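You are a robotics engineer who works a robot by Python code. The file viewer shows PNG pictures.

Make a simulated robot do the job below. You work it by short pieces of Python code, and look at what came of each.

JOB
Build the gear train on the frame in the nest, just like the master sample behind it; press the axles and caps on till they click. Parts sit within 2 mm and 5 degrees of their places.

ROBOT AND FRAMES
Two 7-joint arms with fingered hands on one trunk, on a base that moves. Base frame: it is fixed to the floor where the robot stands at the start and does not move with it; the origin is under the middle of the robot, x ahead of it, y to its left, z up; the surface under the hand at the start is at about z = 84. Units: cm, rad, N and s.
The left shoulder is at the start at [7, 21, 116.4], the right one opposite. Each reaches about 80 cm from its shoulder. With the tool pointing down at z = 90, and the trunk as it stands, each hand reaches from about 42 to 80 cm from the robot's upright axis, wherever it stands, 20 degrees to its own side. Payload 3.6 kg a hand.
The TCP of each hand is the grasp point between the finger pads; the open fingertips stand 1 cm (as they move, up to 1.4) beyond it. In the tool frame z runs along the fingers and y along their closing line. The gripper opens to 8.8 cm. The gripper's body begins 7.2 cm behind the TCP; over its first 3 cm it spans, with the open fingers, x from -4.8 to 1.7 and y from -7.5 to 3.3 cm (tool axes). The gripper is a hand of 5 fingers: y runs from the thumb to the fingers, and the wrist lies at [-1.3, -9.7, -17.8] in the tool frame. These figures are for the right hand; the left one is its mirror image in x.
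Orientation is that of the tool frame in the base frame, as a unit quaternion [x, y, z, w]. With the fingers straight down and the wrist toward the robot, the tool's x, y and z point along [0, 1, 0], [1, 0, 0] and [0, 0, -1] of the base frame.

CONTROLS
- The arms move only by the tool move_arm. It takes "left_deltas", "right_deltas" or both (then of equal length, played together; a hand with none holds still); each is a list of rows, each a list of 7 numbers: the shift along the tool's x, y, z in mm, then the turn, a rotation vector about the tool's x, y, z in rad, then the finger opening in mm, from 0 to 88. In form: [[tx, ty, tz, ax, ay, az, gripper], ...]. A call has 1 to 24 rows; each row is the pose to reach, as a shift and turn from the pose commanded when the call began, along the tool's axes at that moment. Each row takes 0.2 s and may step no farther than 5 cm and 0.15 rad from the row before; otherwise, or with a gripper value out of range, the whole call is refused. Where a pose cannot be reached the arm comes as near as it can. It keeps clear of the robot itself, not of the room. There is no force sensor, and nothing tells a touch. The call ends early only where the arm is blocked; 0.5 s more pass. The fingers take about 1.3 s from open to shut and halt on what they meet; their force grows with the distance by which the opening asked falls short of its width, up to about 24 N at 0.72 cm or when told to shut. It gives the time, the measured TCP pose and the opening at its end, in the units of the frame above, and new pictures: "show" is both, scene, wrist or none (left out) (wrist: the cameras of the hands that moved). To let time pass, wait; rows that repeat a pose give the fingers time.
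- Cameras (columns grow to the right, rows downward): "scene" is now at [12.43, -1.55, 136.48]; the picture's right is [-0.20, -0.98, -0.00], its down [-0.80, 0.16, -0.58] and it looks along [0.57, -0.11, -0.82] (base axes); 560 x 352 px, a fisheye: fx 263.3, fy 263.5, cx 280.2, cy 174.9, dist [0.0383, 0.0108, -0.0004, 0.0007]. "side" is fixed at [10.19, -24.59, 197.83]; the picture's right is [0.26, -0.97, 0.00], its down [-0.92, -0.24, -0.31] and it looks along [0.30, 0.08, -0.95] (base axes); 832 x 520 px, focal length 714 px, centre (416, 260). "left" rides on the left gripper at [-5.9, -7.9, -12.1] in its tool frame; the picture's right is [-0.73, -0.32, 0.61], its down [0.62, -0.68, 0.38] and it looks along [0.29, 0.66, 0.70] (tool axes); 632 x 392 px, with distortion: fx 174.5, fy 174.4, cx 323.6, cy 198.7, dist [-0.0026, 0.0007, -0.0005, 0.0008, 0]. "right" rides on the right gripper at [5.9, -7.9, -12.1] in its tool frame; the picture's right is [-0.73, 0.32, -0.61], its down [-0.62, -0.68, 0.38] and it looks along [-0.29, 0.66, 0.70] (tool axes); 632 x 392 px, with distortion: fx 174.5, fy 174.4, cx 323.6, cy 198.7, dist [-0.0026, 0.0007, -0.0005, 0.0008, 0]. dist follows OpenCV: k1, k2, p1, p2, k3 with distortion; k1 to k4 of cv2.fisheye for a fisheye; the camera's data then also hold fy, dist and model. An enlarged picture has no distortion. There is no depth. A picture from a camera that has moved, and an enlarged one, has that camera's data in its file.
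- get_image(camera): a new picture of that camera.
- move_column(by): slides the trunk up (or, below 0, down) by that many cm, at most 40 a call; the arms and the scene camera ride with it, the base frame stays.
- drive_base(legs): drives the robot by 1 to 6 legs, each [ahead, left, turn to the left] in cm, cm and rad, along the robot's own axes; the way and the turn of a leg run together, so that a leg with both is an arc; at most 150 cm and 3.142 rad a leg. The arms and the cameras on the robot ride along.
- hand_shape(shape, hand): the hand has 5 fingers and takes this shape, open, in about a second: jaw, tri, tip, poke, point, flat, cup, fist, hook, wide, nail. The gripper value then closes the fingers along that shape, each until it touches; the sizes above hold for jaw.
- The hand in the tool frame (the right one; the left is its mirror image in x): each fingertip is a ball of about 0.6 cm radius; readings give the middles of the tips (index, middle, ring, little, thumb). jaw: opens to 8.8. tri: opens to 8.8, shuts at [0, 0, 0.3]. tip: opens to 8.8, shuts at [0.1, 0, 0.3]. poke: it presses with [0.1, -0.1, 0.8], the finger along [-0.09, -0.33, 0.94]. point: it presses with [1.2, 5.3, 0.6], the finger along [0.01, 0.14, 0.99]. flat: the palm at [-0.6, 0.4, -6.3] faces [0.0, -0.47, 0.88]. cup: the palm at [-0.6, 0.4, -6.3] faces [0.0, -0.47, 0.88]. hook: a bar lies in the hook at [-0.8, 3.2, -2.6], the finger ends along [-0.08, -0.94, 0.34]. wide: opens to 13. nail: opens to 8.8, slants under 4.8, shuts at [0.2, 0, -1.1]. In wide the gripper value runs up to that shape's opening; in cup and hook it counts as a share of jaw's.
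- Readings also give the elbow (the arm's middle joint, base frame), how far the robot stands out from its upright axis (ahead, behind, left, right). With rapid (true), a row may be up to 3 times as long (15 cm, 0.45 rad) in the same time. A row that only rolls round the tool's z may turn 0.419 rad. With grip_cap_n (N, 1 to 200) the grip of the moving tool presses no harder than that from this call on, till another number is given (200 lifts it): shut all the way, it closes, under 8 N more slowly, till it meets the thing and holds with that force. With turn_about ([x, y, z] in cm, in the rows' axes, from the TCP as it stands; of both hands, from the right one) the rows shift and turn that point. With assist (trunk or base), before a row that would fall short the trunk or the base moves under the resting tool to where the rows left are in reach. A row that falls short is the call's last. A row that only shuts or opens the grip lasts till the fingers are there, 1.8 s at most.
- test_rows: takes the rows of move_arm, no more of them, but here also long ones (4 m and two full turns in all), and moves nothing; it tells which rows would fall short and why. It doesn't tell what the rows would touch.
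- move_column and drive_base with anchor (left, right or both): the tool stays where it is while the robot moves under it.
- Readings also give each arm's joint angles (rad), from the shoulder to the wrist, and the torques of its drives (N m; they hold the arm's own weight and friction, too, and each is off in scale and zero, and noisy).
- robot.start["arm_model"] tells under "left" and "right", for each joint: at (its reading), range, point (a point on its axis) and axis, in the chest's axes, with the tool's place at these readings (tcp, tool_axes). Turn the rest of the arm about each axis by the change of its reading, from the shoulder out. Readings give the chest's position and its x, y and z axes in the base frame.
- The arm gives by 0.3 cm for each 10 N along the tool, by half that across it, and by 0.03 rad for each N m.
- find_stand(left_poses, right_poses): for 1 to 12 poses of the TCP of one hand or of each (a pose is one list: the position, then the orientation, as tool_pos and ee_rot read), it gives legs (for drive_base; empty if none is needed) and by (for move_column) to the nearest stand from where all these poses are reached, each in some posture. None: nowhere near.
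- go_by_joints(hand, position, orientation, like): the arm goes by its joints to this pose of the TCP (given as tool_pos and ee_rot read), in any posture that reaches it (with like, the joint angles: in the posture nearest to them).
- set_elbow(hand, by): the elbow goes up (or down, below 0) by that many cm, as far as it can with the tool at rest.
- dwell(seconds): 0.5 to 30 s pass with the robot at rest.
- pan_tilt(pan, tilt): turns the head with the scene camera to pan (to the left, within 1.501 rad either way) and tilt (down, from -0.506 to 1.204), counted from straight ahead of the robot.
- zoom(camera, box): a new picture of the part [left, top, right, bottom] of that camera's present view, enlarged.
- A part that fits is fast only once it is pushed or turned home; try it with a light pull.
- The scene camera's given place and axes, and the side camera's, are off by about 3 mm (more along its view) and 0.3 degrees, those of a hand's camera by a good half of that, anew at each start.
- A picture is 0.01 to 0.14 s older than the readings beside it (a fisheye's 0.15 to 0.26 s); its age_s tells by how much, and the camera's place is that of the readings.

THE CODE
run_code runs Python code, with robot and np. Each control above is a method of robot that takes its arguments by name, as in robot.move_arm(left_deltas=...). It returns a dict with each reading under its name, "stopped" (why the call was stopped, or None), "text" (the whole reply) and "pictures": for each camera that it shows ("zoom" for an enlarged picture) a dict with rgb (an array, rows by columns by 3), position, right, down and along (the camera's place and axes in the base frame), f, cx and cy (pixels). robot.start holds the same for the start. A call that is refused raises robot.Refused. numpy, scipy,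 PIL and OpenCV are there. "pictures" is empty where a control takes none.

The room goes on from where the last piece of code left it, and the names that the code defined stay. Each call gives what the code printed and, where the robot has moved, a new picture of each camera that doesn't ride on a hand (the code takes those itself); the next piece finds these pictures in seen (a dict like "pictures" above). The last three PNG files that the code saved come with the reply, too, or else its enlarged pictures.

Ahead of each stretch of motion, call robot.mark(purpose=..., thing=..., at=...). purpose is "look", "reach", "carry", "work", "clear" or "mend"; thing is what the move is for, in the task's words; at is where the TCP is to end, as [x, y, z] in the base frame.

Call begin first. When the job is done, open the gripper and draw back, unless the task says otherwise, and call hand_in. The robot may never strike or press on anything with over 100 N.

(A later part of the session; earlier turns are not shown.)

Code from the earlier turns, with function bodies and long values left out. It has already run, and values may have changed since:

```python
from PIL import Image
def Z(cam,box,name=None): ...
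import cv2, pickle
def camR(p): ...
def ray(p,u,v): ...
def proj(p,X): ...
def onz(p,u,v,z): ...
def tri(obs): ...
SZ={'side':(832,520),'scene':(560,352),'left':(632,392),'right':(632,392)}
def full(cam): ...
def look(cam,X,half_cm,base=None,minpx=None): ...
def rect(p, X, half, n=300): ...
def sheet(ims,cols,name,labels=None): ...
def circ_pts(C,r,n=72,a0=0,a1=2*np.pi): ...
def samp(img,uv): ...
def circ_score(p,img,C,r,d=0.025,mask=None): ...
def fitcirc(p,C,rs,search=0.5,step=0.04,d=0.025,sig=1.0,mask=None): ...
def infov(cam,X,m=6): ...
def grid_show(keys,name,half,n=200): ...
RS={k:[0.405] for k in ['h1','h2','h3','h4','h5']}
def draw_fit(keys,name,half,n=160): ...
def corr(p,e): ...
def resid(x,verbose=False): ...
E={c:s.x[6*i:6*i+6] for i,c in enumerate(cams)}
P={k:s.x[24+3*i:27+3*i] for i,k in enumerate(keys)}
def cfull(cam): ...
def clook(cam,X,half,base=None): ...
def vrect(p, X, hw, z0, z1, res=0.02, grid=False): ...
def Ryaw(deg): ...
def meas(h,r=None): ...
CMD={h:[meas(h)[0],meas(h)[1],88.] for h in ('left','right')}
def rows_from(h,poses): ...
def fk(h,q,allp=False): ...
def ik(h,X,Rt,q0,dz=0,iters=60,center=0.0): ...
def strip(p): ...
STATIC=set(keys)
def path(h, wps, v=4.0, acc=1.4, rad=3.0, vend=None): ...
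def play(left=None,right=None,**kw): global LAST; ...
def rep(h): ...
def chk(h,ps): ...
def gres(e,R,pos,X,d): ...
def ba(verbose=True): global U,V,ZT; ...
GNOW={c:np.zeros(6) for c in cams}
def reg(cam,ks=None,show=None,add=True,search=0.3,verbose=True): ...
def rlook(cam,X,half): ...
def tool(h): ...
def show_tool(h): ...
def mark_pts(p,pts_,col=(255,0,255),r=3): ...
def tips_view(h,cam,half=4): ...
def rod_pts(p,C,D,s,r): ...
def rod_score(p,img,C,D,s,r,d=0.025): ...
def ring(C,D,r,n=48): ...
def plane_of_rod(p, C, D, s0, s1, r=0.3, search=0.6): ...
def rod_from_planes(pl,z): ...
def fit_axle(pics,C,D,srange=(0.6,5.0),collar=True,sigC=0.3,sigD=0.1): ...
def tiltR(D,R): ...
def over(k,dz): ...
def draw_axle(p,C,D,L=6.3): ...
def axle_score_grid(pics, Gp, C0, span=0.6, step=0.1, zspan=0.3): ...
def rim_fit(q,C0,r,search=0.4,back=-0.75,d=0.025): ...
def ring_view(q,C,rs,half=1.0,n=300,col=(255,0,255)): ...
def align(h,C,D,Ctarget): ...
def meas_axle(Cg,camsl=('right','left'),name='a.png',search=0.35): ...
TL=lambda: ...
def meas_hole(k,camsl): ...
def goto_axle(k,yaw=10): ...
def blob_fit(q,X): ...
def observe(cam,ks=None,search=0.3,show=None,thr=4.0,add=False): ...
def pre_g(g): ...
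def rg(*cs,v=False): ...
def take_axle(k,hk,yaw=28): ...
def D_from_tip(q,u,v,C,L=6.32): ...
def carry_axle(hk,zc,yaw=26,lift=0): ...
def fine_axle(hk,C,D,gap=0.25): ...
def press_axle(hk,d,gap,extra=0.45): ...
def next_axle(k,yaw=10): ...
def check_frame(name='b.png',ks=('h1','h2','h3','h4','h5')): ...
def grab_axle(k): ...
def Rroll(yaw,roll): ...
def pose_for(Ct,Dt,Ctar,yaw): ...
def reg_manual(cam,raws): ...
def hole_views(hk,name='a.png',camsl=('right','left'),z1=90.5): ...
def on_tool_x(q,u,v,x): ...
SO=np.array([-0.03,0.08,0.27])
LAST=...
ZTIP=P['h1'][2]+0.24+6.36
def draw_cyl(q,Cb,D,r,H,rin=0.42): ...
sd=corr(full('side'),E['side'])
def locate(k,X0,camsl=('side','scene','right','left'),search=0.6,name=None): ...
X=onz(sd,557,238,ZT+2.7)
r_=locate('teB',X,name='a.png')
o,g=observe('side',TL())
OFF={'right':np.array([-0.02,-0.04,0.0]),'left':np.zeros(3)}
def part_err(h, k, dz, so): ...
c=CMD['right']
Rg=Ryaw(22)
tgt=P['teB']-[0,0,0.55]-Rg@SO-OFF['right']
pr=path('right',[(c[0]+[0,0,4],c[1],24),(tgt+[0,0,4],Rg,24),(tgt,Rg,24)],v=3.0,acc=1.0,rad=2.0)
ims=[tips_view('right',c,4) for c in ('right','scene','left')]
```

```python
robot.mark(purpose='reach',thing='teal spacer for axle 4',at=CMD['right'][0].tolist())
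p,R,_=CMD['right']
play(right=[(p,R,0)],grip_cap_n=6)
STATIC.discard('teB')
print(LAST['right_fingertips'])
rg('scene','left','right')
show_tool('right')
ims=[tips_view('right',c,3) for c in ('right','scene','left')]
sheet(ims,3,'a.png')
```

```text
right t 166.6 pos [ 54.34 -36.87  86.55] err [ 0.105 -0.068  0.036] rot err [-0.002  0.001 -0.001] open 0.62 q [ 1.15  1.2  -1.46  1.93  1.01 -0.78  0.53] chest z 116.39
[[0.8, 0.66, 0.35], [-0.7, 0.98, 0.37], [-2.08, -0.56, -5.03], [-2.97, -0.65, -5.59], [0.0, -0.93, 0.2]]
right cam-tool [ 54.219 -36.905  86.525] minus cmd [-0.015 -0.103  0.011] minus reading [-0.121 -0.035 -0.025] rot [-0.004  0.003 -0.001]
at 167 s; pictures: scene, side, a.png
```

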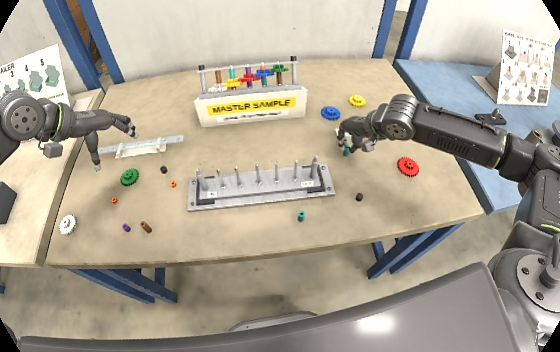

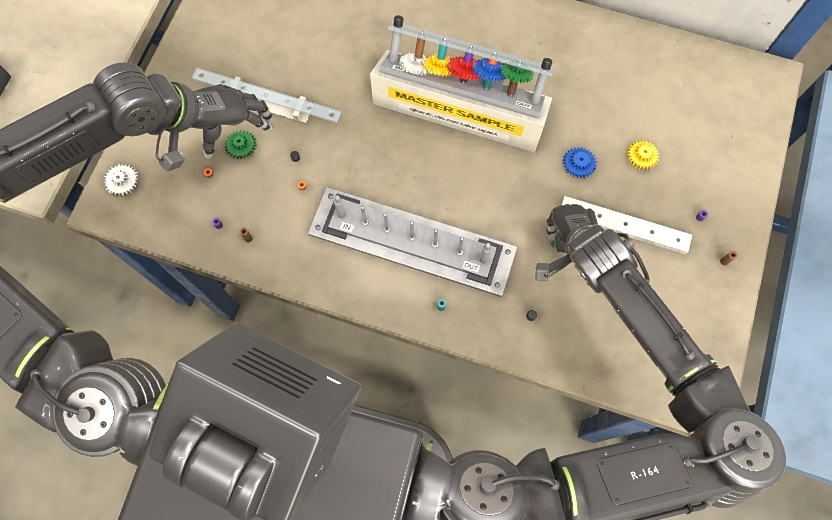

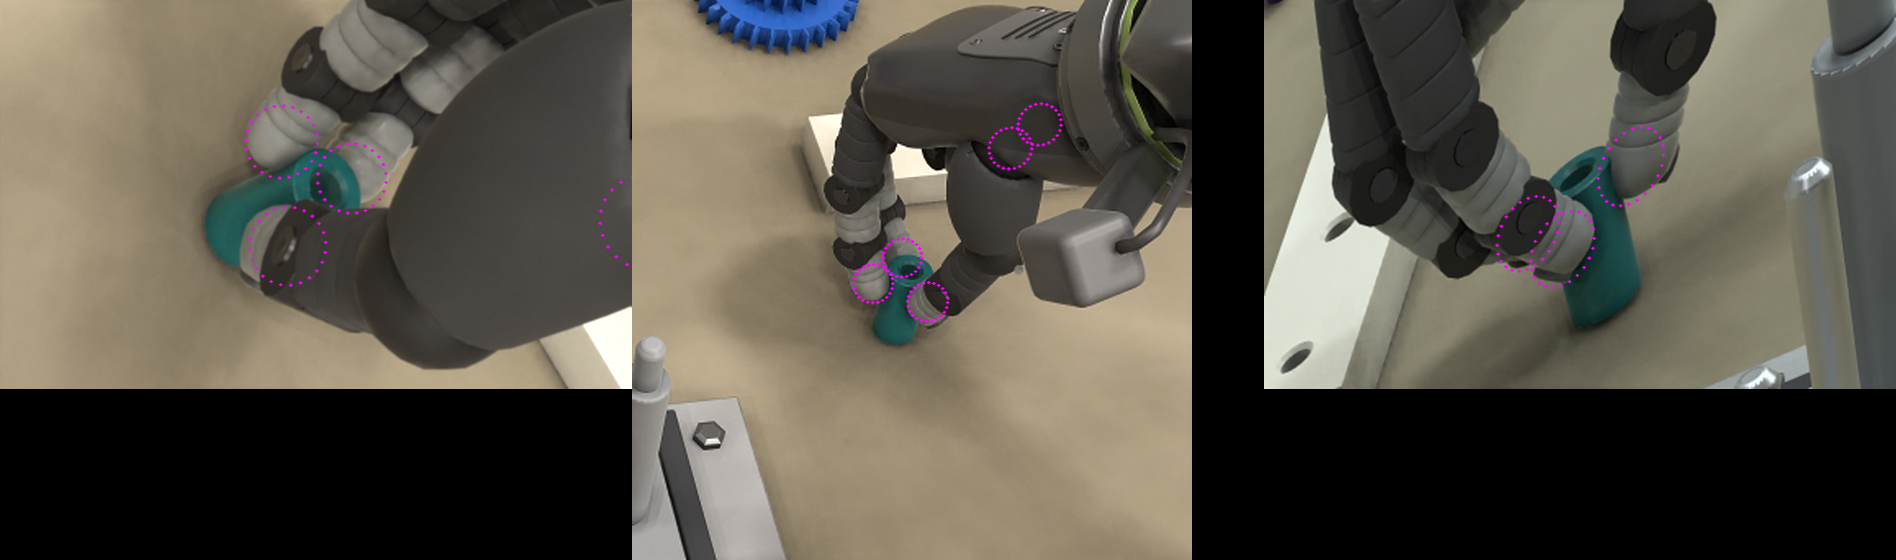

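```python
p,R,_=CMD['right']
tgt=np.r_[P['h4'][:2],ZTIP+0.5+2.43]-R@np.array([0.0,0.1,0])+[0,0.08,0]
robot.mark(purpose='carry',thing='teal spacer to axle 4',at=tgt.tolist())
rows=path('right',[(p+[0,0,10.8],R,0),(tgt+[0,0,1.4],R,0),(tgt,R,0)],v=4,acc=1.4,rad=4)
print(len(rows))
if chk('right',rows): play(right=rows+[rows[-1]])
print(LAST['right_fingertips'])
rg('scene','left','right')
pt,Rt=show_tool('right')
X=np.r_[P['h4'][:2],94.0]
vs=[vrect(rlook(cc,X,4),X,2.0,91,97.5,0.0125,True) for cc in ('right','scene','left')]
sheet(vs,3,'a.png')
```

```text
11
right t 169.3 pos [ 48.1  -17.36  95.88] err [-0.051  0.159  0.023] rot err [-0.002  0.004 -0.001] open 0.67 q [ 1.53  0.78 -1.63  2.26  0.89 -1.26  1.21] chest z 116.57
[[0.72, 0.56, 0.3], [-0.79, 0.98, 0.29], [-2.11, -0.43, -5.48], [-3.13, -0.56, -5.9], [0.0, -0.93, 0.2]]
right cam-tool [ 48.087 -17.484  95.827] minus cmd [-0.064  0.035 -0.03 ] minus reading [-0.013 -0.124 -0.053] rot [-0.004  0.004 -0.001]
at 169 s; pictures: scene, side, a.png
```

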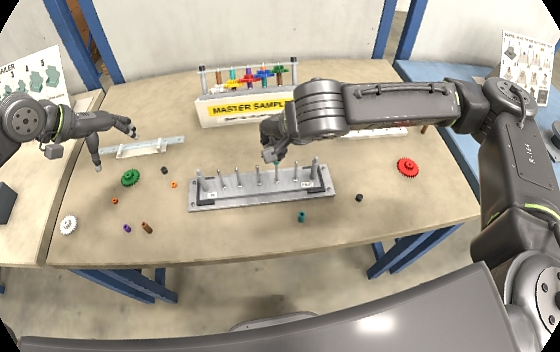

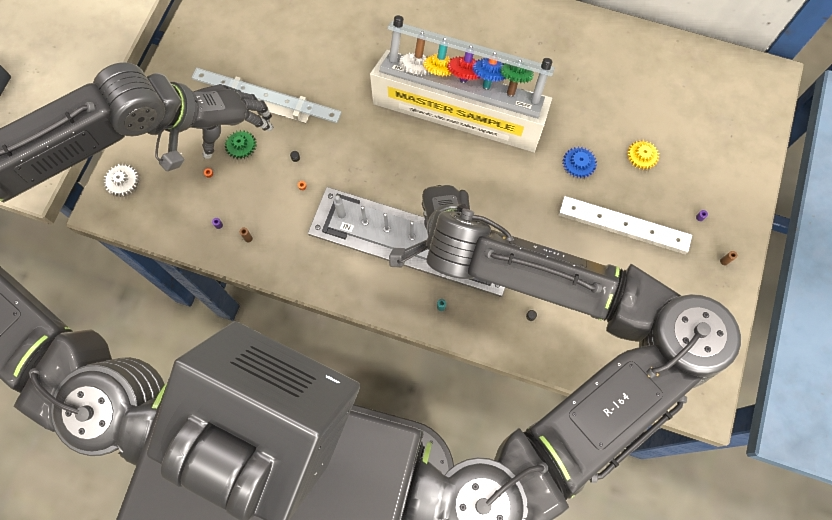

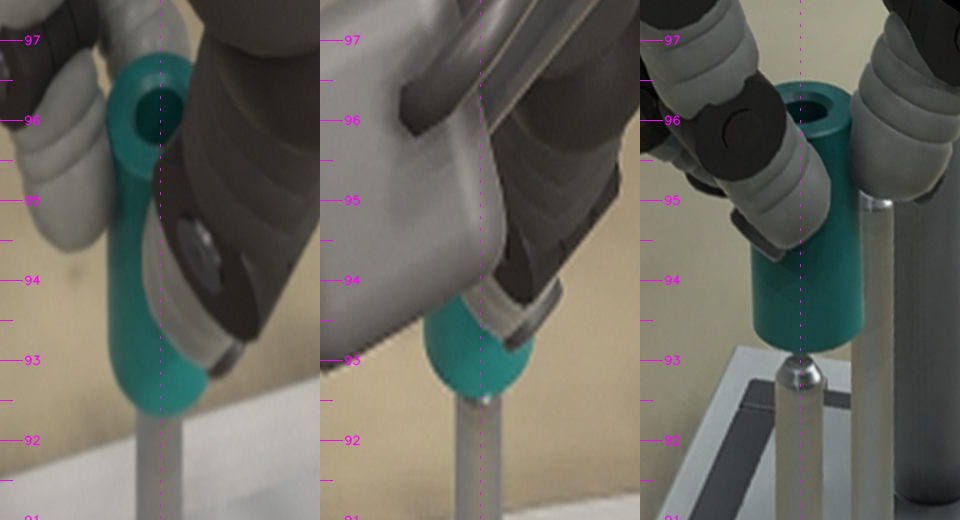

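```python
p,R,_=CMD['right']
p1=p+[0.09,-0.02,0]
pe=np.r_[p1[:2]+[0.0,-0.02],86.57+2.43+0.15]
robot.mark(purpose='carry',thing='teal spacer down axle 4',at=pe.tolist())
rows=[(p1+[0,0,-0.25],R,0),(p1+[0,0,-0.7],R,0),(p1+[0,0,-1.4],R,0)]
zs=[-2.6,-4.0,-5.3,-6.2]
rows+=[(p1+[0,-0.02,z],R,0) for z in zs]+[(pe,R,0),(pe,R,0)]
if chk('right',rows): play(right=rows)
print(LAST['right_fingertips'])
rg('scene','left','right')
pt,Rt=show_tool('right')
X=np.r_[P['h4'][:2],89.0]
vs=[vrect(rlook(cc,X,6),X,4.0,85,95,0.02,True) for cc in ('right','scene','left')]
sheet(vs,3,'a.png')
```

```text
right t 171.3 pos [ 48.16 -17.51  89.28] err [-0.081  0.049  0.13 ] rot err [-0.002  0.001 -0.001] open 0.84 q [ 1.39  0.76 -1.72  2.2   0.69 -1.18  1.25] chest z 116.59
[[0.72, 0.56, 0.28], [-0.76, 0.98, 0.19], [-2.11, -0.43, -5.48], [-3.13, -0.56, -5.9], [-0.08, -1.03, 0.15]]
right cam-tool [ 48.175 -17.584  89.151] minus cmd [-0.067 -0.025  0.001] minus reading [ 0.015 -0.074 -0.129] rot [-0.003  0.003 -0.001]
at 171 s; pictures: scene, side, a.png
```

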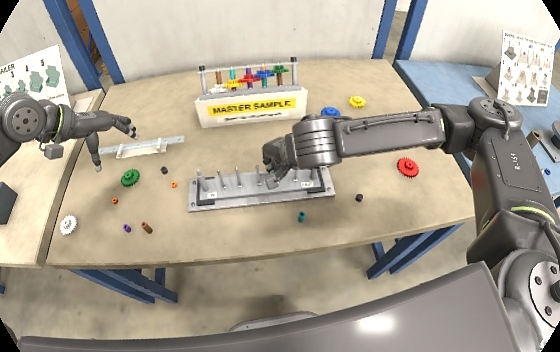

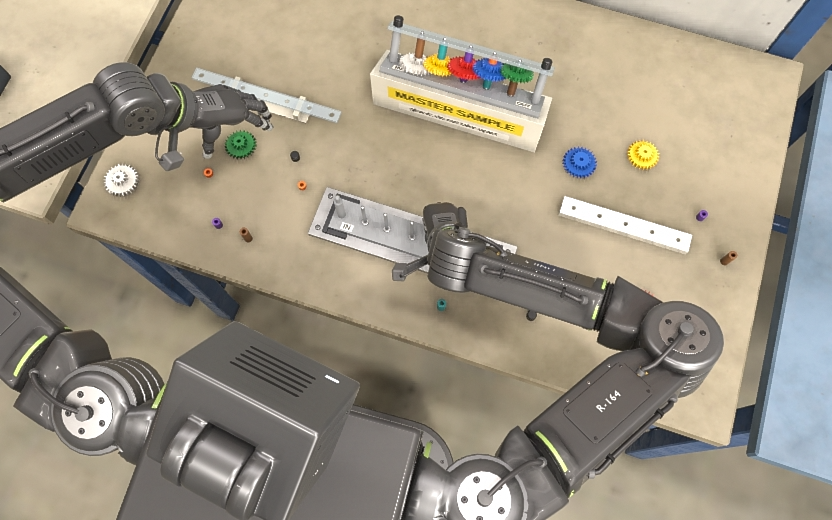

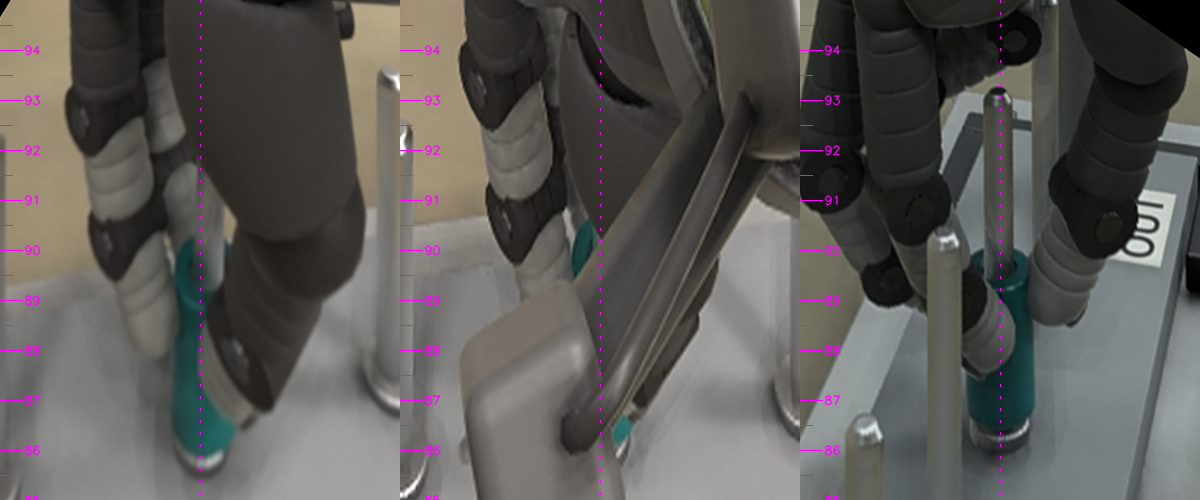

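```python
rg('side')
def verify(ks,camsl=('side','scene'),name='a.png'):
    ims=[];lab=[]
    for k in ks:
        for cc in camsl:
            b=corr(full(cc),E[cc]+GNOW[cc]); u,v=proj(b,P[k]); W,H=SZ[cc]
            if (camR(b)@(P[k]-b['position']))[2]<1 or not(8<u<W-8 and 8<v<H-8): continue
            q=rlook(cc,P[k],3.0); Cc,sc=fitcirc(q,P[k],RS[k],search=0.5,step=0.04,d=0.03)
            print(k,cc,(Cc-P[k]).round(2),round(sc,1)); ims.append(ring_view(q,P[k],RS[k],max(RS[k])*2.2,200)); lab.append(k+' '+cc)
    sheet(ims,6,name,lab)
verify(['brB','puB'])
def SOh(h): return np.array(SO)*([1,1,1] if h=='right' else [-1,1,1])
def gpose(h,k,yaw,dz):
    R=Ryaw(yaw); return P[k]-[0,0,dz]-R@SOh(h),R
def release_to(h,g_open,zc,pt,Rt,g_end,zc2=None,v=4.5,slow=1.0):
    p,R,_=CMD[h]; keep=list(CMD[h]); CMD[h]=[p,R,g_open]
    zc2=zc if zc2 is None else zc2
    r=path(h,[(np.r_[p[:2],zc],R,g_open),(np.r_[pt[:2],zc2],Rt,g_end),(pt,Rt,g_end)],v=v,acc=1.4,rad=3.5)
    CMD[h]=keep
    return [(p,R,g_open)]+r+[r[-1]]
for k in ('brB','puB'):
  for yaw in (22,10,0,-15):
    pt,Rt=gpose('right',k,yaw,0.55)
    rows=release_to('right',24,99,pt,Rt,26,zc2=96)
    print(k,yaw,len(rows),chk('right',rows))
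```

```text
brB side [0. 0. 0.] 6.9
brB scene [ 0.6  -0.36  0.  ] 2.9
puB side [ 0.   -0.01  0.  ] 7.2
puB scene [0.3  0.21 0.  ] 3.4
brB 22 20 True
brB 10 20 True
brB 0 20 True
brB -15 20 True
puB 22 20 True
puB 10 20 True
puB 0 20 True
puB -15 20 True
at 171 s; pictures: scene, side, a.png
```

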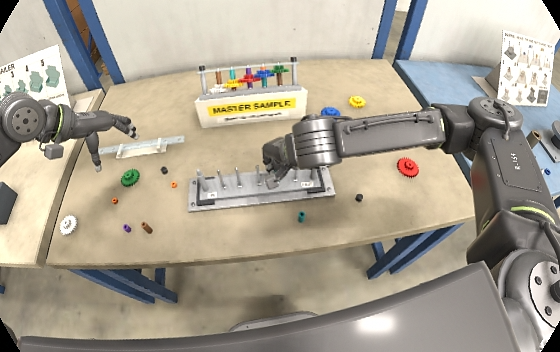

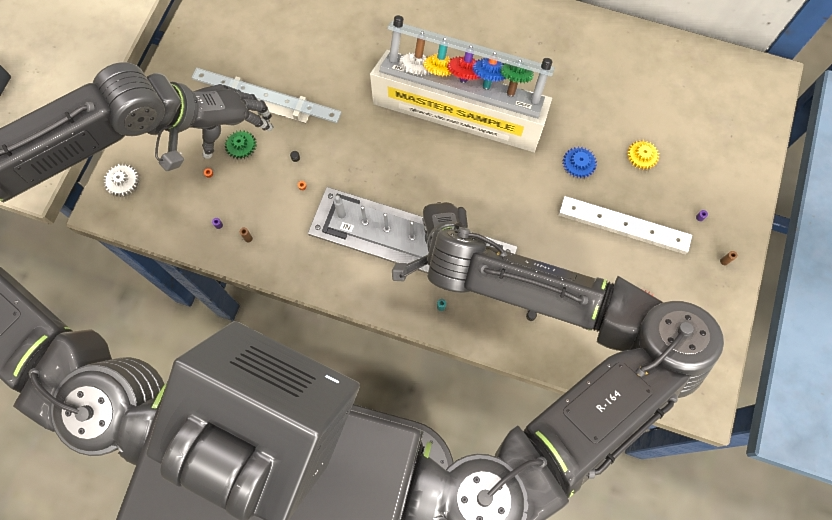

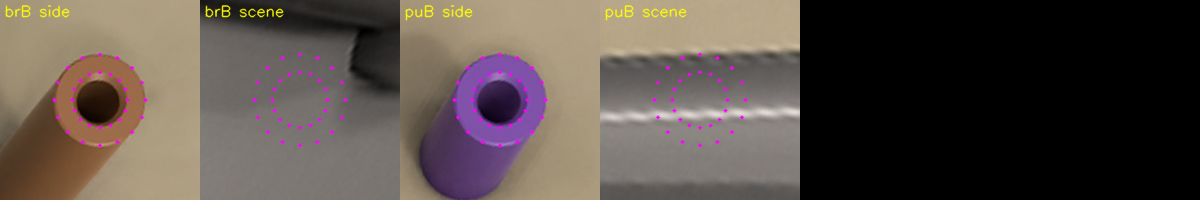

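```python
def go_release(h,rows,thing_prev,thing,nclear=5,**kw):
    robot.mark(purpose='clear',thing=thing_prev,at=rows[nclear-1][0].tolist())
    # one flowing stretch is split only for the marks when it is long
    return play(**{h:rows},**kw)
pt,Rt=gpose('right','brB',22,0.55)
p,R,_=CMD['right']
robot.mark(purpose='clear',thing='teal spacer on axle 4',at=p.tolist())
play(right=[(p,R,24)])
rows=release_to('right',24,98.5,pt,Rt,26,zc2=95)[1:]
robot.mark(purpose='reach',thing='brown spacer for axle 5',at=pt.tolist())
if chk('right',rows): play(right=rows)
rg('scene','left','right')
show_tool('right'); print(part_err('right','brB',0.55,SOh('right')))
ims=[tips_view('right',c,3) for c in ('right','scene')]
X=np.r_[P['h4'][:2],89.0]
ims+=[vrect(rlook(cc,X,6),X,3.0,85,94,0.02,True) for cc in ('left','scene')]
sheet(ims,4,'a.png')
```

```text
right t 173.0 pos [ 48.14 -17.51  89.28] err [-0.101  0.049  0.13 ] rot err [-0.002  0.001 -0.001] open 2.57 q [ 1.39  0.76 -1.72  2.2   0.69 -1.18  1.25] chest z 116.59
right t 178.0 pos [ 58.29 -64.79  87.49] err [-0.124 -0.056  0.078] rot err [-0.002  0.001 -0.001] open 2.74 q [ 1.26  1.2  -1.52  0.94  2.13 -0.85 -0.91] chest z 116.5
right cam-tool [ 58.294 -64.799  87.447] minus cmd [-0.12  -0.064  0.035] minus reading [ 0.004 -0.009 -0.043] rot [-0.004  0.004 -0.003]
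right brB own-camera fit [-0.01 -0.    0.  ] 5.2 part in tool [-0.014  0.217  0.304]
[0.016 0.137 0.034]
at 178 s; pictures: scene, side
```

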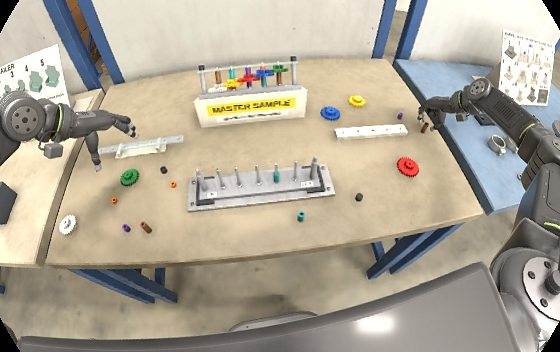

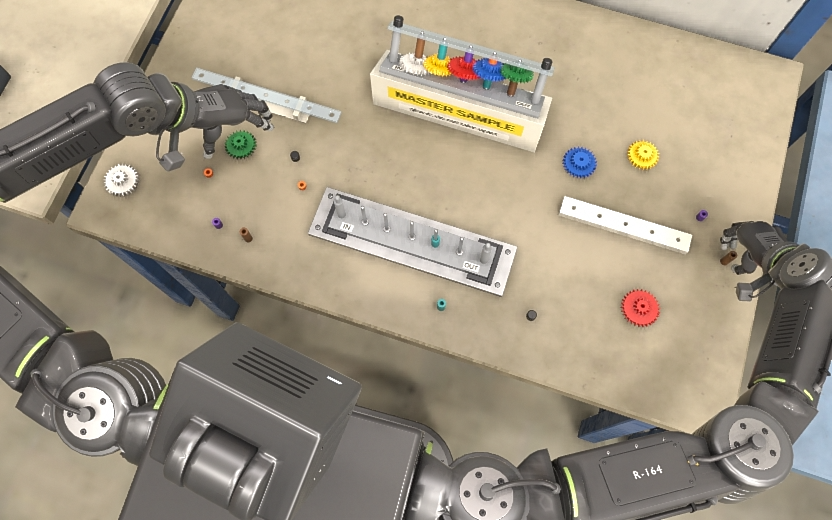

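```python
print([i.shape for i in ims])
sheet([cv2.resize(i,(int(i.shape[1]*450/i.shape[0]),450)) for i in ims],4,'c.png')
```

```text
[(389, 632, 3), (560, 560, 3), (450, 300, 3), (450, 300, 3)]
at 178 s; pictures: none, as the robot has not moved
```

```python
import os,time
print(os.getcwd(),[(f,os.path.getsize(f),round(time.time()-os.path.getmtime(f))) for f in os.listdir('.') if f.endswith('png')])
sheet(ims[2:],2,'d.png')
```

```text
/workdir/runs/start0 [('a.png', 882359, 20), ('c.png', 782662, 10), ('b.png', 603346, 318)]
at 178 s; pictures: d.png
```

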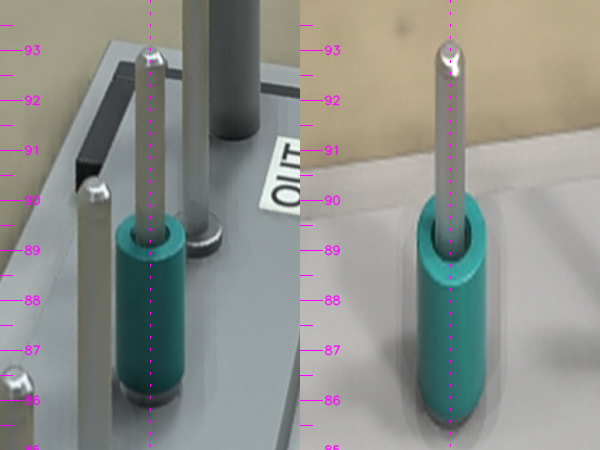

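```python
SO=[-0.05,0.05,0.27]
def center_shut(h,k,dz,cap=6,thing=None,tol=0.07):
    e=part_err(h,k,dz,SOh(h)); p,R,g=CMD[h]; d=R@e; d[2]=0 if abs(d[2])<0.12 else d[2]
    rows=[]
    if np.linalg.norm(d)>tol: p=p+d; rows=[(p,R,g)]
    robot.mark(purpose='reach',thing=thing or k,at=p.tolist())
    play(**{h:rows+[(p,R,0)]},grip_cap_n=cap)
    STATIC.discard(k); print(LAST[h+'_fingertips'])
    rg('scene','left','right'); pt,Rt=show_tool(h)
    return pt,Rt
pt,Rt=center_shut('right','brB',0.55,thing='brown spacer for axle 5')
print('part in tool',Rt.T@(P['brB']-pt))
ims=[]
for cc in ('right','scene','side'):
    q=rlook(cc,P['brB']-[0,0,1.8],3.5); q['rgb']=draw_cyl(q,P['brB']-[0,0,3.6],np.array([0,0,1.]),0.7,3.6); ims.append(vrect(q,P['brB'],2,83,89.5,0.0125,True))
sheet(ims,3,'a.png')
```

```text
right brB own-camera fit [-0.01 -0.    0.  ] 5.5 part in tool [-0.014  0.217  0.304]
right t 179.5 pos [ 58.5  -64.62  87.5 ] err [-0.055  0.018  0.088] rot err [-0.001  0.003 -0.001] open 0.93 q [ 1.26  1.2  -1.52  0.94  2.12 -0.85 -0.9 ] chest z 116.5
[[0.81, 0.34, 0.29], [-0.74, 0.76, 0.27], [-2.12, -0.55, -4.7], [-3.1, -0.7, -5.27], [0.04, -1.57, 0.25]]
right cam-tool [ 58.449 -64.672  87.413] minus cmd [-0.106 -0.034  0.001] minus reading [-0.051 -0.052 -0.087] rot [-0.004  0.003 -0.002]
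part in tool [-0.075  0.023 -0.279]
at 180 s; pictures: scene, side, a.png
```

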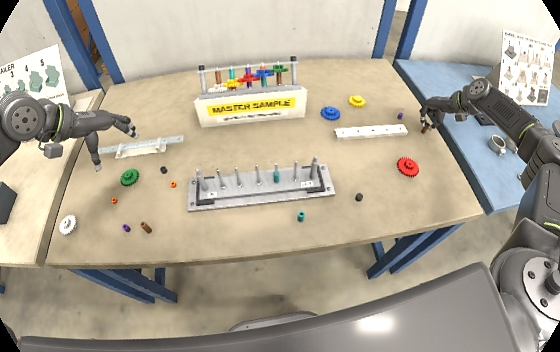

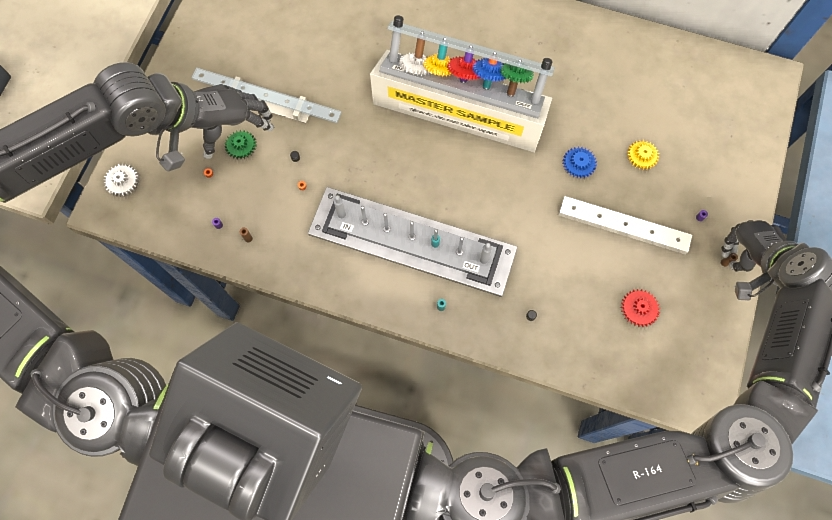

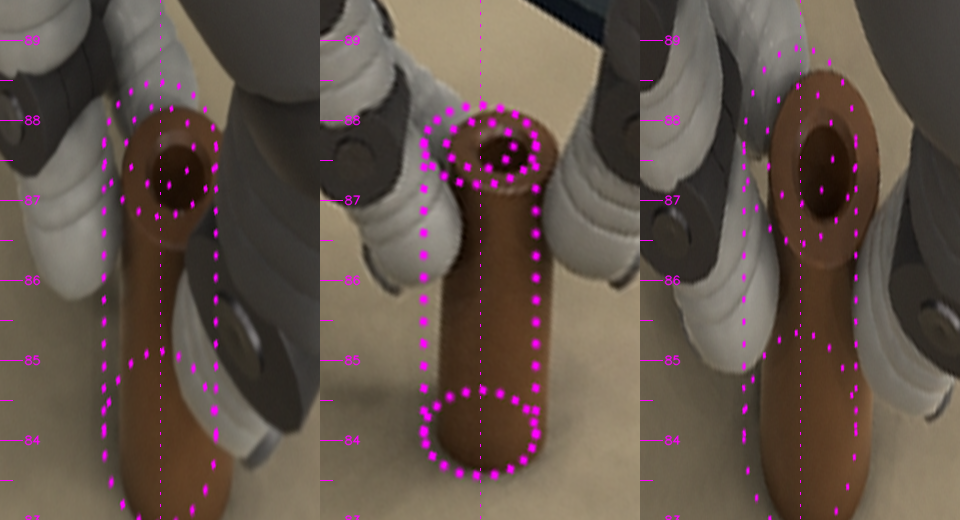

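```python
def circ(h):
    T=np.array(LAST[h+'_fingertips'])[[0,1,4]]
    A=2*(T[1:,:2]-T[0,:2]); b=(T[1:,:2]**2).sum(1)-(T[0,:2]**2).sum(); c=np.linalg.solve(A,b)
    return c,np.linalg.norm(T[0,:2]-c),T[:,2].mean()
print(circ('right'))
def carry(h,hk,yaw,below,zc,thing,gap=0.5,bias=(0,0,0),ztip=None,v=4.2,c=None,rad=4,via=None):
    p,R,g=CMD[h]; R2=Ryaw(yaw)
    if c is None: c=circ(h)[0]
    tgt=np.r_[P[hk][:2],(ztip or ZTIP)+gap+below]-R2@np.r_[c,0]+bias
    robot.mark(purpose='carry',thing=thing,at=tgt.tolist())
    rows=path(h,[(np.r_[p[:2],p[2]+2.0],R,g),(np.r_[p[:2],zc],R,g)][1:]+(via or [])+[(np.r_[tgt[:2],zc],R2,g),(tgt,R2,g)],v=v,acc=1.4,rad=rad)
    if chk(h,rows): play(**{h:rows+[rows[-1]]})
    print(LAST[h+'_fingertips'],circ(h))
    rg('scene','left','right'); return show_tool(h)
def hover_views(hk,camsl=('right','scene','left'),z0=91,z1=97.5,hw=2.0,name='a.png',res=0.0125):
    X=np.r_[P[hk][:2],(z0+z1)/2]
    vs=[vrect(rlook(cc,X,max(hw,(z1-z0)/2)*1.25),X,hw,z0,z1,res,True) for cc in camsl]; sheet(vs,len(vs),name)
pt,Rt=carry('right','h5',22,3.32,98.6,'brown spacer to axle 5',bias=np.array([0.06,-0.03,0]))
hover_views('h5',z1=98)
```

```text
(array([-0.211, -0.359]), np.float64(1.2372368495401629), np.float64(0.27))
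right t 184.1 pos [ 48.19 -21.58  96.68] err [-0.104 -0.128 -0.067] rot err [-0.002  0.001 -0.001] open 0.58 q [ 1.58  0.92 -1.65  2.29  0.96 -1.18  1.12] chest z 116.5
[[0.81, 0.27, 0.29], [-0.76, 0.74, 0.25], [-2.11, -0.45, -5.3], [-3.12, -0.61, -5.81], [-0.08, -1.2, 0.16]] (array([-0.169, -0.142]), np.float64(1.0618070277358858), np.float64(0.23333333333333336))
right cam-tool [ 48.292 -21.583  96.77 ] minus cmd [-0.002 -0.131  0.023] minus reading [ 0.102 -0.003  0.09 ] rot [-0.004  0.003 -0.001]
at 184 s; pictures: scene, side, a.png
```

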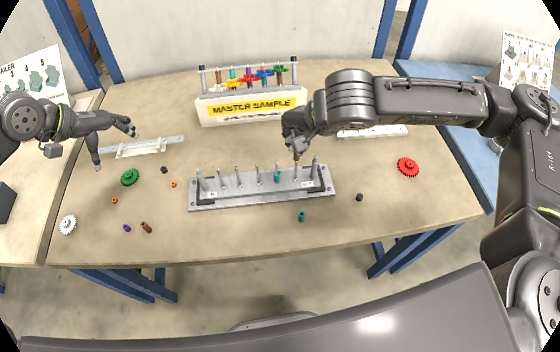

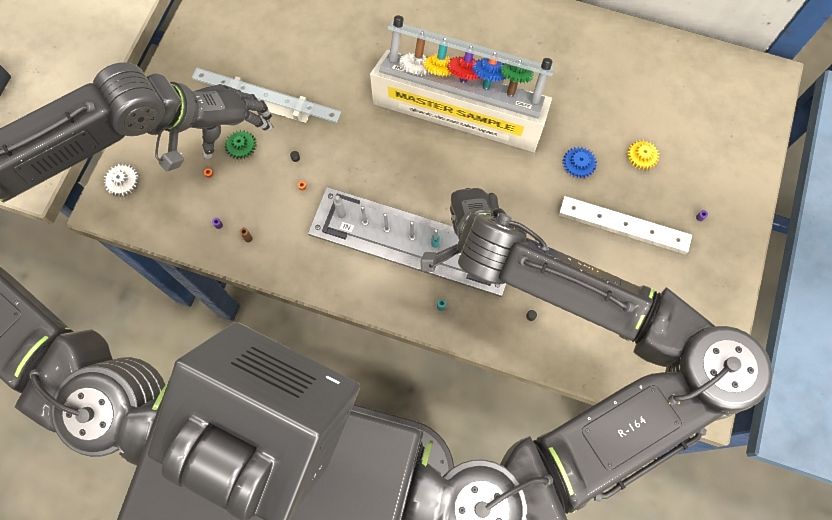

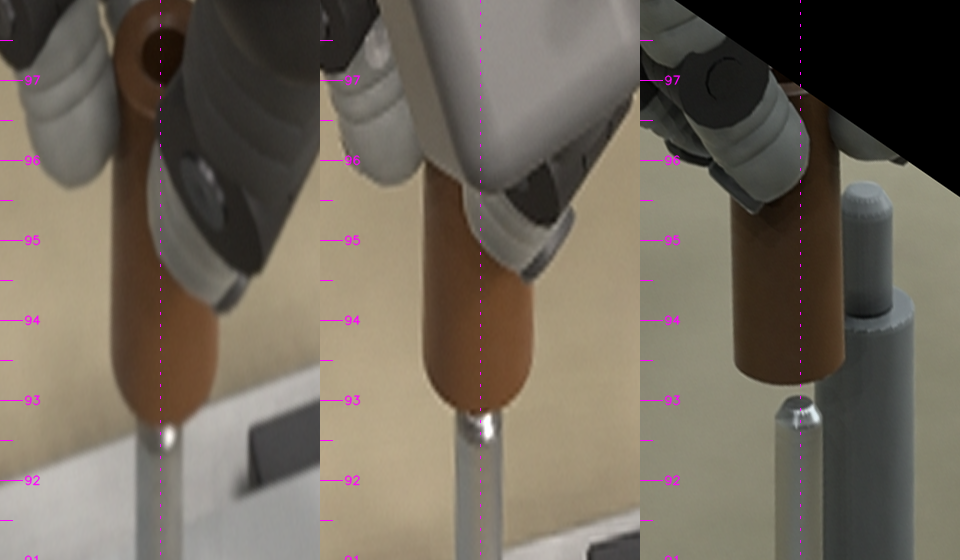

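```python
def lat(hk,offs,res=0.0125):
    A=[];b=[]
    for cc,px in offs.items():
        pos=corr(full(cc),E[cc]+GNOW[cc])['position']; d=P[hk]-pos; d[2]=0; d/=np.linalg.norm(d); A.append([d[1],-d[0]]); b.append(px*res)
    s=np.linalg.lstsq(np.array(A),np.array(b),rcond=None)[0]; print('offset',s,'resid',np.array(A)@s-b); return np.r_[s,0]
def slide(h,corr_,drop,thing,slow=1.3,vmax=1.6):
    p,R,g=CMD[h]; p1=p+corr_
    zs=[0.2,0.65,slow]; z=slow
    n=int(np.ceil((drop-slow-0.4)/vmax)); zs+=list(np.linspace(slow,drop-0.4,n+1)[1:])+[drop,drop]
    robot.mark(purpose='carry',thing=thing,at=(p1-[0,0,drop]).tolist())
    rows=[(p1-[0,0,z],R,g) for z in zs]
    if chk(h,rows): play(**{h:rows})
    print(LAST[h+'_fingertips']); rg('scene','left','right'); return show_tool(h)
o=lat('h5',dict(right=5,scene=-1,left=-9.5))
pt,Rt=slide('right',-o,96.77-3.32-86.57-0.15,'brown spacer down axle 5')
hover_views('h5',z0=85,z1=95,hw=4,res=0.02)
```

```text
offset [ 0.131 -0.065] resid [-0.037  0.037 -0.   ]
right t 186.2 pos [ 48.07 -21.36  90.01] err [-0.093  0.027 -0.007] rot err [-0.002  0.001 -0.001] open 0.58 q [ 1.45  0.9  -1.75  2.25  0.74 -1.1   1.18] chest z 116.25
[[0.81, 0.27, 0.29], [-0.76, 0.74, 0.25], [-2.11, -0.45, -5.3], [-3.12, -0.61, -5.81], [-0.11, -1.2, 0.14]]
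right cam-tool [ 48.118 -21.459  89.947] minus cmd [-0.045 -0.072 -0.069] minus reading [ 0.048 -0.099 -0.063] rot [-0.005  0.003 -0.001]
at 186 s; pictures: scene, side, a.png
```

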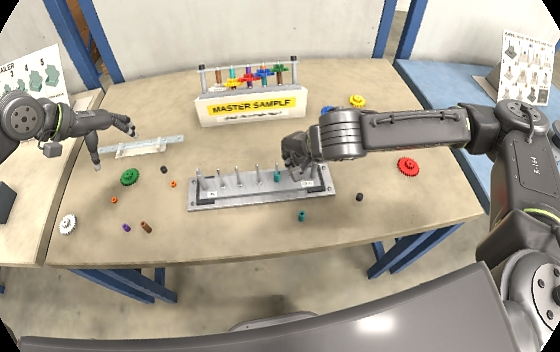

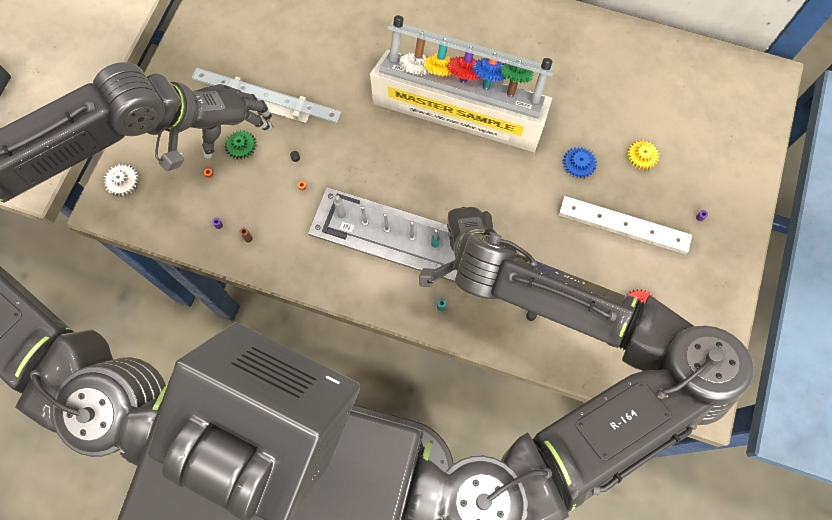

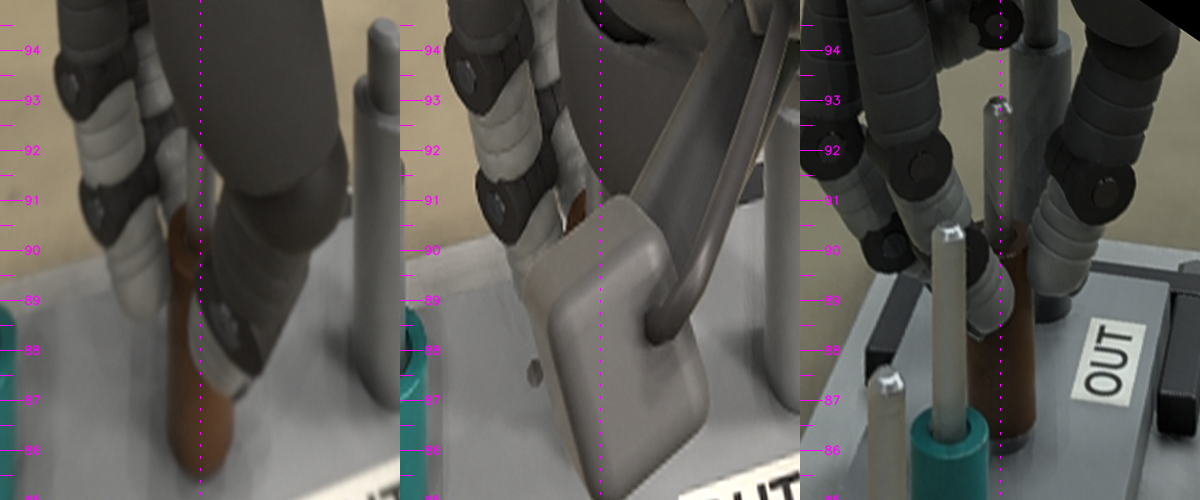

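```python
def release_reach(h,prev,k,yaw,dz,thing,g_open=24,g_end=26,zc=98.5,zc2=94,bias=(0,0,0),up=0.0,cams=('scene',)):
    pt,Rt=gpose(h,k,yaw,dz); pt=pt+bias+[0,0,up]
    p,R,_=CMD[h]
    rows=release_to(h,g_open,zc,pt,Rt,g_end,zc2=zc2)
    if not chk(h,rows): return
    robot.mark(purpose='clear',thing=prev,at=p.tolist())
    play(**{h:[(p,R,g_open)]})
    robot.mark(purpose='reach',thing=thing,at=pt.tolist())
    play(**{h:rows[1:]})
    rg('scene','left','right'); show_tool(h); print(part_err(h,k,dz,SOh(h)))
    return [cv2.resize(i,(int(i.shape[1]*400/i.shape[0]),400),interpolation=cv2.INTER_AREA) for i in [tips_view(h,c,3) for c in (h,)+tuple(cams)]]
rg('side'); verify(['puB'],('side',))
ims=release_reach('right','brown spacer on axle 5','puB',22,0.55,'purple spacer for axle 3',bias=np.array([0.11,0.05,0]))
sheet(ims,2,'a.png'); hover_views('h5',('left','scene'),85,94,3,'b.png',0.02)
```

```text
puB side [ 0.   -0.01  0.  ] 7.2
right t 187.6 pos [ 48.08 -21.36  90.01] err [-0.083  0.027 -0.007] rot err [-0.002  0.001 -0.001] open 2.22 q [ 1.45  0.9  -1.75  2.25  0.74 -1.1   1.18] chest z 116.25
right t 192.0 pos [ 65.31 -59.74  85.63] err [-0.019 -0.095  0.02 ] rot err [-0.002  0.001 -0.001] open 2.37 q [ 1.24  0.92 -1.44  0.66  2.05 -0.86 -0.89] chest z 116.7
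right cam-tool [ 65.258 -59.746  85.62 ] minus cmd [-0.071 -0.101  0.01 ] minus reading [-0.052 -0.006 -0.01 ] rot [-0.005  0.003 -0.001]
right puB own-camera fit [ 0.01 -0.    0.  ] 5.2 part in tool [0.013 0.034 0.28 ]
[ 0.063 -0.016  0.01 ]
at 192 s; pictures: scene, side, a.png, b.png
```

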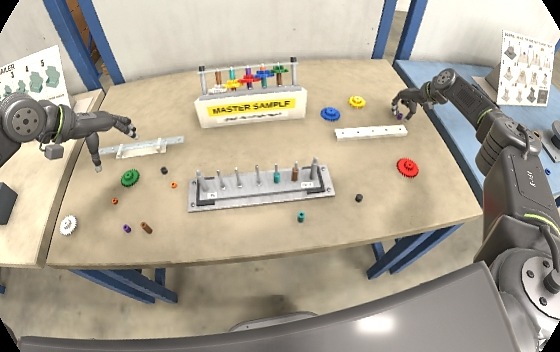

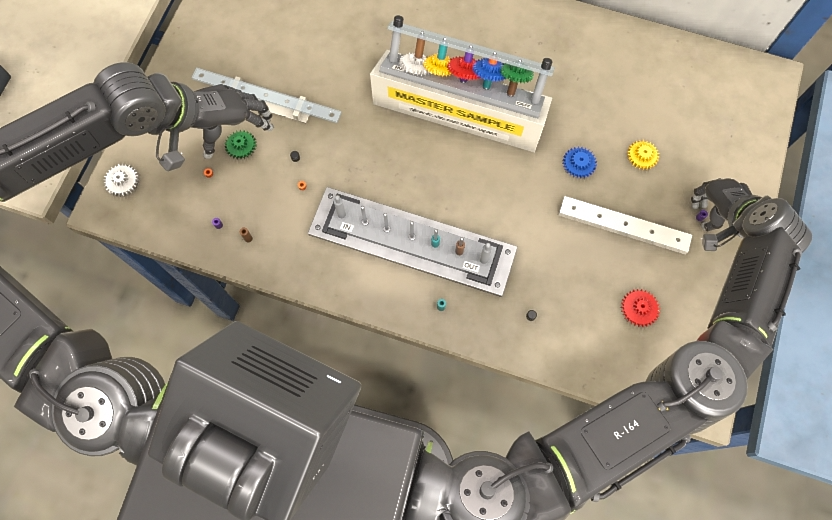

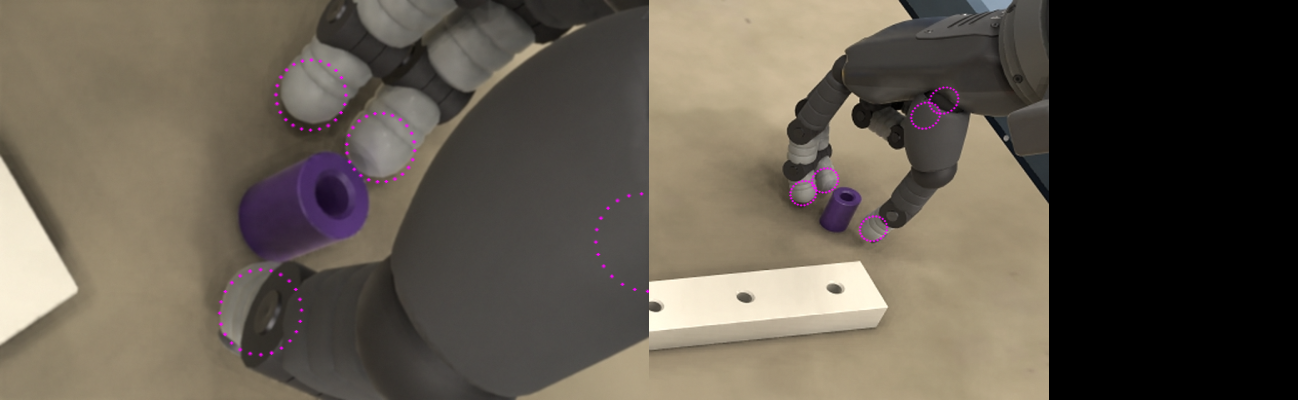

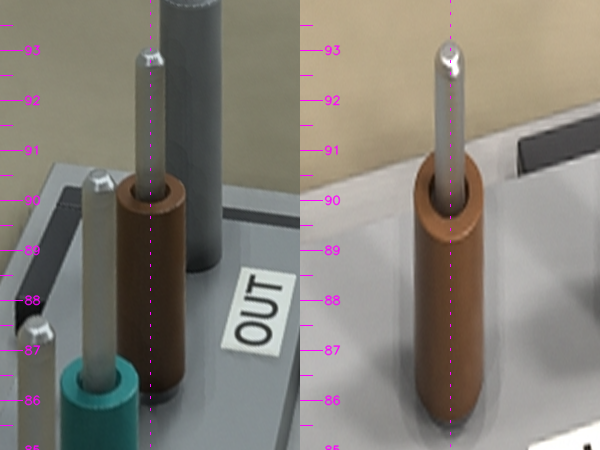

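```python
pt,Rt=center_shut('right','puB',0.55,thing='purple spacer for axle 3',tol=0.1)
c,r,zc_=circ('right'); print(c,r)
below=pt[2]-ZT
if 0.9<r<1.35:
    pt,Rt=carry('right','h3',22,below,97.3,'purple spacer to axle 3',bias=np.array([0.03,0.03,0]),c=np.array([-0.12,-0.02]))
    hover_views('h3')
```

```text
right puB own-camera fit [ 0.01 -0.    0.  ] 5.2 part in tool [0.013 0.034 0.28 ]
right t 193.5 pos [ 65.31 -59.74  85.65] err [-0.019 -0.095  0.04 ] rot err [-0.002  0.001 -0.001] open 0.5 q [ 1.24  0.92 -1.44  0.66  2.05 -0.86 -0.89] chest z 116.7
[[0.66, 0.58, 0.29], [-0.69, 0.77, 0.37], [-2.09, -0.59, -5.1], [-2.97, -0.64, -5.49], [-0.01, -1.15, 0.31]]
right cam-tool [ 65.238 -59.756  85.672] minus cmd [-0.091 -0.111  0.062] minus reading [-0.072 -0.016  0.022] rot [-0.005  0.003 -0.001]
[-0.126 -0.111] 1.0458945276072527
right t 198.4 pos [ 48.44 -13.52  94.91] err [-0.061 -0.102 -0.094] rot err [0.001 0.002 0.005] open 0.48 q [ 1.66  0.63 -1.77  2.19  0.91 -1.2   1.34] chest z 115.85
[[0.78, 0.48, 0.37], [-0.69, 0.89, 0.41], [-2.06, -0.45, -5.45], [-3.05, -0.47, -5.94], [-0.03, -1.11, 0.17]] (array([-0.158, -0.043]), np.float64(1.0742798970606), np.float64(0.3166666666666667))
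right cam-tool [ 48.494 -13.518  94.948] minus cmd [-0.007 -0.1   -0.056] minus reading [0.054 0.002 0.038] rot [0.    0.003 0.006]
at 198 s; pictures: scene, side, a.png
```

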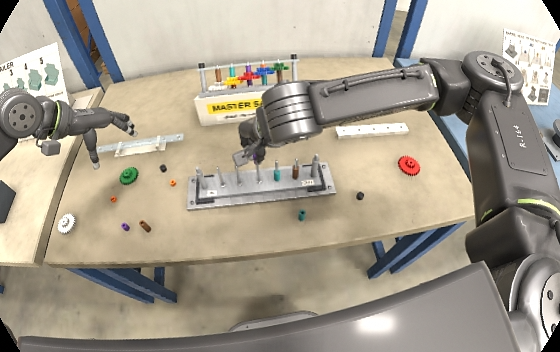

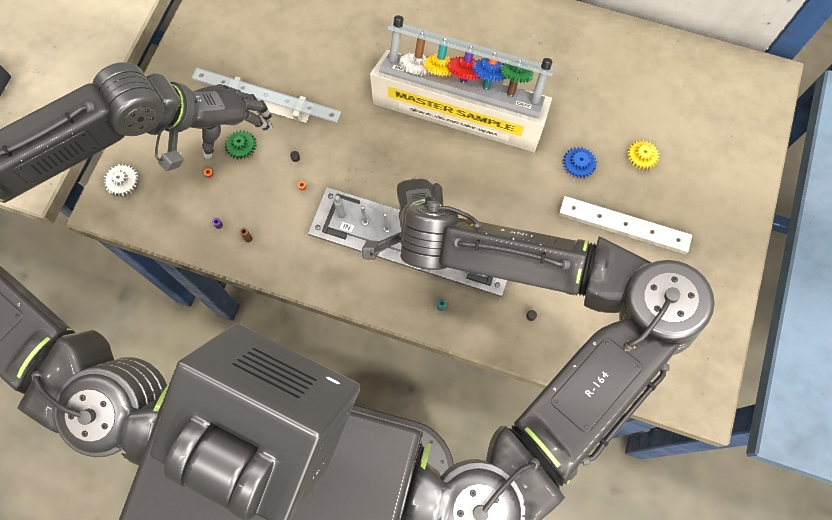

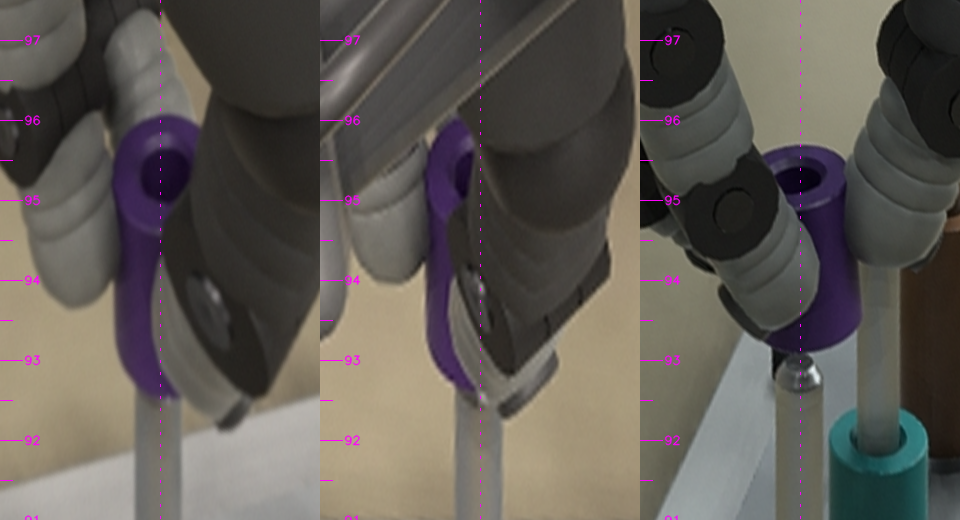

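```python
o=lat('h3',dict(right=9,scene=3,left=5))
pt,Rt=slide('right',-o,pt[2]-below-86.57-0.25,'purple spacer down axle 3')
hover_views('h3',z0=85,z1=95,hw=4,res=0.02)
rg('side'); verify(['yellow','blue','white','orB'],('side',),'b.png')
```

```text
offset [-0.057 -0.066] resid [-0.034  0.032  0.007]
right t 200.4 pos [ 48.54 -13.45  88.47] err [-0.017 -0.098  0.017] rot err [0.001 0.002 0.005] open 0.49 q [ 1.51  0.6  -1.84  2.13  0.71 -1.15  1.39] chest z 115.89
[[0.69, 0.61, 0.29], [-0.75, 0.81, 0.42], [-2.08, -0.36, -5.27], [-3.0, -0.58, -5.85], [-0.01, -1.11, 0.32]]
right cam-tool [ 48.626 -13.395  88.427] minus cmd [ 0.069 -0.043 -0.026] minus reading [ 0.086  0.055 -0.043] rot [-0.001  0.002  0.008]
yellow side [-0.  0.  0.] 6.7
blue side [-0.    0.01  0.  ] 6.1
white side [-0.    0.01  0.  ] 7.8
orB side [-0.  0.  0.] 8.2
at 200 s; pictures: scene, side, a.png, b.png
```

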